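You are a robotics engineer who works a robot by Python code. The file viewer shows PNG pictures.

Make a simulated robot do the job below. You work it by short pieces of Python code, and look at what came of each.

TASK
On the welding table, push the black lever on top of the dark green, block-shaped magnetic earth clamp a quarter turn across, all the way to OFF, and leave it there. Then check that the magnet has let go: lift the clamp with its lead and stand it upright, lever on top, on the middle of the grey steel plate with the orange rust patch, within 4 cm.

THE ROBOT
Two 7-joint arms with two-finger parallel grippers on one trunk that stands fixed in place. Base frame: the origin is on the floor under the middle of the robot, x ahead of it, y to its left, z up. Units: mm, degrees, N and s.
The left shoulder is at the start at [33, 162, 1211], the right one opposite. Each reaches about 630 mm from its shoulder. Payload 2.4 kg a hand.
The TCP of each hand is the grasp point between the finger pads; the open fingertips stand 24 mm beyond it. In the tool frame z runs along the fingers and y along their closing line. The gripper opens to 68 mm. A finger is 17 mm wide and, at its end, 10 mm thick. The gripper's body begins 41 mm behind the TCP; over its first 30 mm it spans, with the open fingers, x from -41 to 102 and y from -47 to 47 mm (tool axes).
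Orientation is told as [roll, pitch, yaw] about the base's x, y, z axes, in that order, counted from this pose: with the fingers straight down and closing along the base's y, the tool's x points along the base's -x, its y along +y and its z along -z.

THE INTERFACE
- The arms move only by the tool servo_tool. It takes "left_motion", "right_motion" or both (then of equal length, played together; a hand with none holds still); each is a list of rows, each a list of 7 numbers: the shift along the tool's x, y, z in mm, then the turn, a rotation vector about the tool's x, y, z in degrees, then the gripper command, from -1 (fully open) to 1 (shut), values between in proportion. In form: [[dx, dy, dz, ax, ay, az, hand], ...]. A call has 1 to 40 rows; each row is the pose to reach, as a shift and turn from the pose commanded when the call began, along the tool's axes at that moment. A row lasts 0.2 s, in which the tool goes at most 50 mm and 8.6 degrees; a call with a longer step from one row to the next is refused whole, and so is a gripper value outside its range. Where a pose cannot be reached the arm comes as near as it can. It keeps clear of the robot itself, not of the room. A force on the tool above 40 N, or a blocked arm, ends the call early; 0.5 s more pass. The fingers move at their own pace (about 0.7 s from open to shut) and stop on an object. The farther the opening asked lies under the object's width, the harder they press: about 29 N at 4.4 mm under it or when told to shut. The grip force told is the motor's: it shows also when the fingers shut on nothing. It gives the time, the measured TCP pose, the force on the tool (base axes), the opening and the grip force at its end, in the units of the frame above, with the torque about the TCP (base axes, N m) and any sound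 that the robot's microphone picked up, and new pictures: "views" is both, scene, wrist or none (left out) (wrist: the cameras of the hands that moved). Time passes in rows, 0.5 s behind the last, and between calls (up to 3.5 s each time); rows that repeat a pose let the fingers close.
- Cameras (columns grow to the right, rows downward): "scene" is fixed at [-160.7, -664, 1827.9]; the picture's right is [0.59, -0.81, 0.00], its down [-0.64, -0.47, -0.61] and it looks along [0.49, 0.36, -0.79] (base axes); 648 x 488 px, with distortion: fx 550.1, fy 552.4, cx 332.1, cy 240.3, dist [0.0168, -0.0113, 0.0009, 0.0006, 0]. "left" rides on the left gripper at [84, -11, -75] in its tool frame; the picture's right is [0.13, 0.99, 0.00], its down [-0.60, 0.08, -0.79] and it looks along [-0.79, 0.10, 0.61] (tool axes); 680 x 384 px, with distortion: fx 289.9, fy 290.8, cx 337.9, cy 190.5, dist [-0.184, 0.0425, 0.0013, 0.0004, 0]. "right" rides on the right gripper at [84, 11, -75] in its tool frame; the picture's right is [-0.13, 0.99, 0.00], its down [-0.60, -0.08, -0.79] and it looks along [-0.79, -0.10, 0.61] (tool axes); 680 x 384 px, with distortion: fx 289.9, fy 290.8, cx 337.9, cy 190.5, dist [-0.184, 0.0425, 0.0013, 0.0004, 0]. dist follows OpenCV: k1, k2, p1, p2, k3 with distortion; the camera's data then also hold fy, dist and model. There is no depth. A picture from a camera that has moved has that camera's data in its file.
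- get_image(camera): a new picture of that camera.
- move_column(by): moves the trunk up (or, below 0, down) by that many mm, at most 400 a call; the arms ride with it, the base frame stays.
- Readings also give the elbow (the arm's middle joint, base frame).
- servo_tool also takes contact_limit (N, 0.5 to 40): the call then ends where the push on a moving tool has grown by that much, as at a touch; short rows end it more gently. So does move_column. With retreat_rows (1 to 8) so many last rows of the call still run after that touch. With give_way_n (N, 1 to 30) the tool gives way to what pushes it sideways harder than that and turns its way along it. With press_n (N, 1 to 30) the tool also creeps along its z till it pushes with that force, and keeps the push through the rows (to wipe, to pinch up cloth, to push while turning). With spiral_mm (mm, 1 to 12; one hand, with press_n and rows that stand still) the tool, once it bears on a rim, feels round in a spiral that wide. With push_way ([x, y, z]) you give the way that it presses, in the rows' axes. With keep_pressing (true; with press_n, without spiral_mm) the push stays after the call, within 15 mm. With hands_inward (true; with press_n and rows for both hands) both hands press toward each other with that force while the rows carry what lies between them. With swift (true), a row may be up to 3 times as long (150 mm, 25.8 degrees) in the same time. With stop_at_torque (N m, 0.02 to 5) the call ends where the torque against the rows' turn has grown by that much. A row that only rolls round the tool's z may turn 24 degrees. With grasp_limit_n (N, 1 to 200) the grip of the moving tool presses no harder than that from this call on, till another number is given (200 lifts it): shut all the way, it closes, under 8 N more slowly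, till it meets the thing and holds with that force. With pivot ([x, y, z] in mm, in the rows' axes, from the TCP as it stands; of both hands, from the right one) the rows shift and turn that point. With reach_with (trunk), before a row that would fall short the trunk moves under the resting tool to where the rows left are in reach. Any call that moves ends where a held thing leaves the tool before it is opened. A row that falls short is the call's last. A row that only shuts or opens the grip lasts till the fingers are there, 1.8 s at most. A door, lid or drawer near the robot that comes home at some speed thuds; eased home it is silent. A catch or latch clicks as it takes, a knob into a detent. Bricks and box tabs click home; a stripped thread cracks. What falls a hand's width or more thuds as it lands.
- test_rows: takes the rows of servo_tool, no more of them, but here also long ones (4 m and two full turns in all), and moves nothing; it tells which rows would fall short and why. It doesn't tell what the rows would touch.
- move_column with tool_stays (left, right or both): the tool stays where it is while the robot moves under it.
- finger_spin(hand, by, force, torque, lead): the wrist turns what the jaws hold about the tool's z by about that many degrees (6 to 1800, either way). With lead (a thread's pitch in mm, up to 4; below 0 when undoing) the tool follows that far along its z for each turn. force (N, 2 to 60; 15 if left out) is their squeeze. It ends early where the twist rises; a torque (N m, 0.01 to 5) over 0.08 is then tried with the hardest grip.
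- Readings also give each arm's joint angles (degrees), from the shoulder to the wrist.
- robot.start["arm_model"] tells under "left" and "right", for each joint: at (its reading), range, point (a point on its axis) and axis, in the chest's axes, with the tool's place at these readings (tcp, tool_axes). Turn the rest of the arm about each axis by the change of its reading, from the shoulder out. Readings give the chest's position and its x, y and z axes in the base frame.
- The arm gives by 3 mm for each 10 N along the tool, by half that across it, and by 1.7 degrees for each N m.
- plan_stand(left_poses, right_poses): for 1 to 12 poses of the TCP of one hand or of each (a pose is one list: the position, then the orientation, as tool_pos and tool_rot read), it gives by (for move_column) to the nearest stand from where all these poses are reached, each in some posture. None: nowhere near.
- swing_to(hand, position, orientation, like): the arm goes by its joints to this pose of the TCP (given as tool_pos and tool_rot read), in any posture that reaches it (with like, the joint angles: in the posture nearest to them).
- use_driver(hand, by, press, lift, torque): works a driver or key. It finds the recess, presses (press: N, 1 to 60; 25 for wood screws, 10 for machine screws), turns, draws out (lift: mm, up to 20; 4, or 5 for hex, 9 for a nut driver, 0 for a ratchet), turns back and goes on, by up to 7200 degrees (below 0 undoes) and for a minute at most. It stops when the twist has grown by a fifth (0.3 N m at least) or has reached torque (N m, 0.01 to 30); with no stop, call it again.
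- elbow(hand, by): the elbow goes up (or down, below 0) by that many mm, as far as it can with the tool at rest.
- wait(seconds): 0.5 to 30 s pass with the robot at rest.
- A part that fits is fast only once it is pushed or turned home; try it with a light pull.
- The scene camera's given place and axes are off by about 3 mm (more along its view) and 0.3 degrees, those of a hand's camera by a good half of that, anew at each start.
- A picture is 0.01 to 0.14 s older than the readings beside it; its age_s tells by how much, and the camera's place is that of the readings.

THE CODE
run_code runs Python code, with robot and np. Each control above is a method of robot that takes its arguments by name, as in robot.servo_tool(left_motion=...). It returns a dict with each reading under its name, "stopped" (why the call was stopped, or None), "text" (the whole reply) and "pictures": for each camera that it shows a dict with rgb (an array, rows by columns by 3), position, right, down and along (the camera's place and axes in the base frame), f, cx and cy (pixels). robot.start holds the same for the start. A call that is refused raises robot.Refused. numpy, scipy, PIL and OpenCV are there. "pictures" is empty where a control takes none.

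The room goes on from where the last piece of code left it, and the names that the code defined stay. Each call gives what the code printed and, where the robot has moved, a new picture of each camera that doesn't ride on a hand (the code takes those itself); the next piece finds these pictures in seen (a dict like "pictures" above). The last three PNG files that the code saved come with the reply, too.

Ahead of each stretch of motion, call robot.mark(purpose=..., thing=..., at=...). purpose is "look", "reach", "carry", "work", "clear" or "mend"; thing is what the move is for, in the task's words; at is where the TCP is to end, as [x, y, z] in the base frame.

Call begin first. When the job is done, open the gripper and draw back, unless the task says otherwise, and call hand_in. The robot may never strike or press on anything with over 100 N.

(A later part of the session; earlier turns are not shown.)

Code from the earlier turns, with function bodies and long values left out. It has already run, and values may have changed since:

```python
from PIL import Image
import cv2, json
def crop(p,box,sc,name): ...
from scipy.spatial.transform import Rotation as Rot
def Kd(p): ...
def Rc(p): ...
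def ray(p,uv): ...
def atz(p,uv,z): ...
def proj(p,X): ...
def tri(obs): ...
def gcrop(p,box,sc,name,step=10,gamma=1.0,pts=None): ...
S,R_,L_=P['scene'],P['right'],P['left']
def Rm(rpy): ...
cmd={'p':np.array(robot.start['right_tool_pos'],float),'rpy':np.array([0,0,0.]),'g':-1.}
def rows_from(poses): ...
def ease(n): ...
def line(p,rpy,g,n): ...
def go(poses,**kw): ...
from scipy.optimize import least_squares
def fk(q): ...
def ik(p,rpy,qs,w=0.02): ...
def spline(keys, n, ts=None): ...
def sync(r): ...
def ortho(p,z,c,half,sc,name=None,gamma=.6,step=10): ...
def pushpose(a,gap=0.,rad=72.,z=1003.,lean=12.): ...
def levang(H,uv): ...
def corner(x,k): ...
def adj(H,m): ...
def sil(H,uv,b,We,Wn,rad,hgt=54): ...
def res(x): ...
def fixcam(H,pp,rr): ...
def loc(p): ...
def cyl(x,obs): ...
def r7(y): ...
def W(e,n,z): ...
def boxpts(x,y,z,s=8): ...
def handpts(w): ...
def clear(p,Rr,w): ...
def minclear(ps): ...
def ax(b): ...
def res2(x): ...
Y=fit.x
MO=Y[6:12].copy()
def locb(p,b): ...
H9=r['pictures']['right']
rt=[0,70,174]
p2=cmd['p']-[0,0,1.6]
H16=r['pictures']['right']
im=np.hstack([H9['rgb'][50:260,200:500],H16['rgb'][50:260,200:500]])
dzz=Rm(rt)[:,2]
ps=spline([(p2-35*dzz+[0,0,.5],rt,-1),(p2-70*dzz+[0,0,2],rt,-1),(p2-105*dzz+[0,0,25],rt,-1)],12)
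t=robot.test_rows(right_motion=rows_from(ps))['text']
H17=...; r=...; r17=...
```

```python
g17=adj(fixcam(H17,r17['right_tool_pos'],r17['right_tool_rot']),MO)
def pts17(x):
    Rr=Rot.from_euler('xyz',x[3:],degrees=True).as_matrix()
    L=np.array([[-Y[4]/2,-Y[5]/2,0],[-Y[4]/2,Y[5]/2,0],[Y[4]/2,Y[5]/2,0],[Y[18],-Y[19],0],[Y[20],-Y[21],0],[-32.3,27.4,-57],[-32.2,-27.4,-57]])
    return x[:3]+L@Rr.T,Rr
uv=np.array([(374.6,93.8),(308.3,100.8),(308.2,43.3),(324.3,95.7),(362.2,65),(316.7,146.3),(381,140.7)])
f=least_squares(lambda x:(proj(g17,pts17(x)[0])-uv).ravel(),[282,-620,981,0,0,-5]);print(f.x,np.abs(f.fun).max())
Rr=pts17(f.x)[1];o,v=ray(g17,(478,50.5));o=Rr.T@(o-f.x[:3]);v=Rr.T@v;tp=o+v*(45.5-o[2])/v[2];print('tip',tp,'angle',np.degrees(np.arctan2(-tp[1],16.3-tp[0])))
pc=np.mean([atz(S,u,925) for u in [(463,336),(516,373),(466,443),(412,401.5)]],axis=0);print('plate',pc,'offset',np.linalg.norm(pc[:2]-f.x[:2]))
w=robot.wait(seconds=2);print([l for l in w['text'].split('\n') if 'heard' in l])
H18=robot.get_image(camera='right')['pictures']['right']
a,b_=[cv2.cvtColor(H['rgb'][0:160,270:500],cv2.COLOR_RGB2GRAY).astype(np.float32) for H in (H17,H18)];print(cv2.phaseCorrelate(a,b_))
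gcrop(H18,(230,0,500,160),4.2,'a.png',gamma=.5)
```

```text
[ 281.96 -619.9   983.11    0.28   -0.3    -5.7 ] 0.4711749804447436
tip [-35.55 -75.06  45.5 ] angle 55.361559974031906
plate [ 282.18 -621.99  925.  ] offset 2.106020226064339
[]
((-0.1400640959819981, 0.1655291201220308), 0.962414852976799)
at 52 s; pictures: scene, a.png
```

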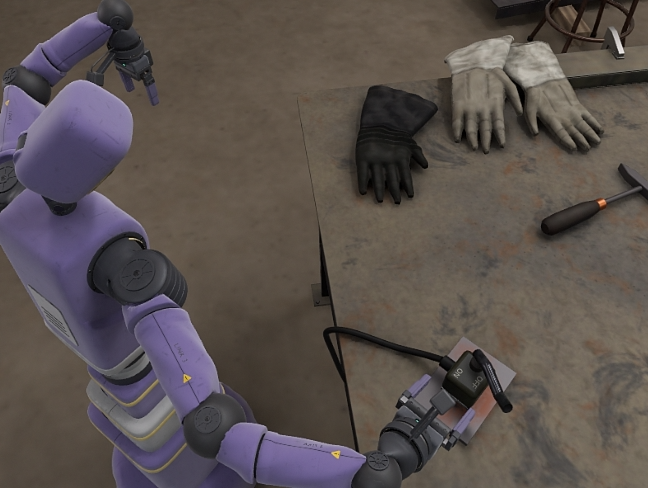

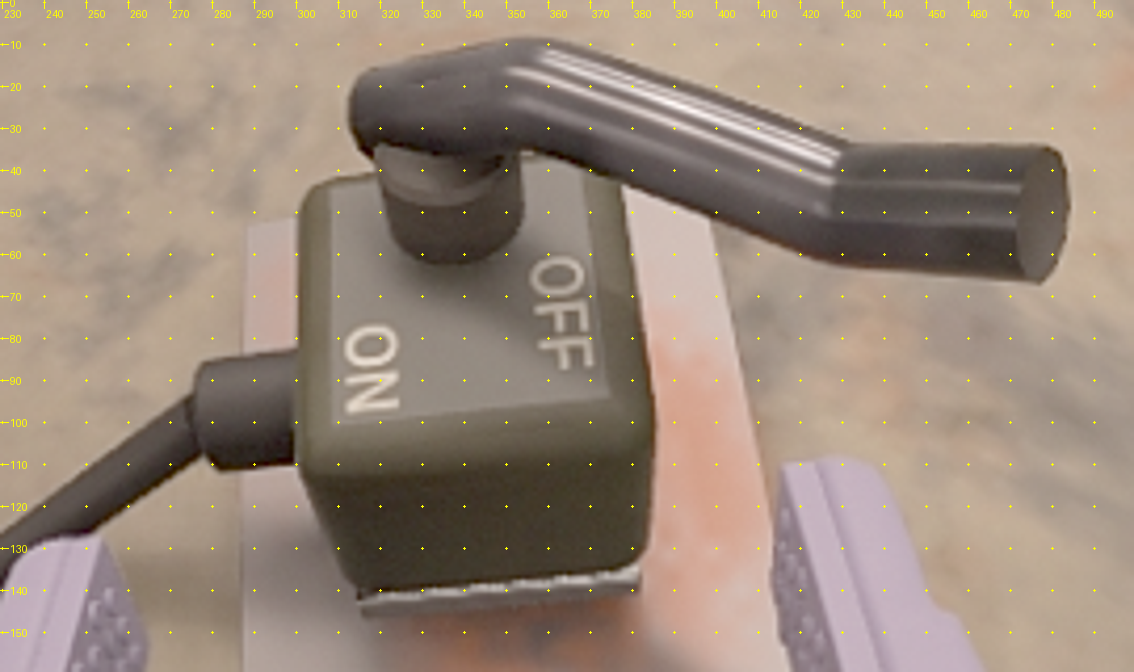

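Request:
hand_in()

```text
Handed in.
```

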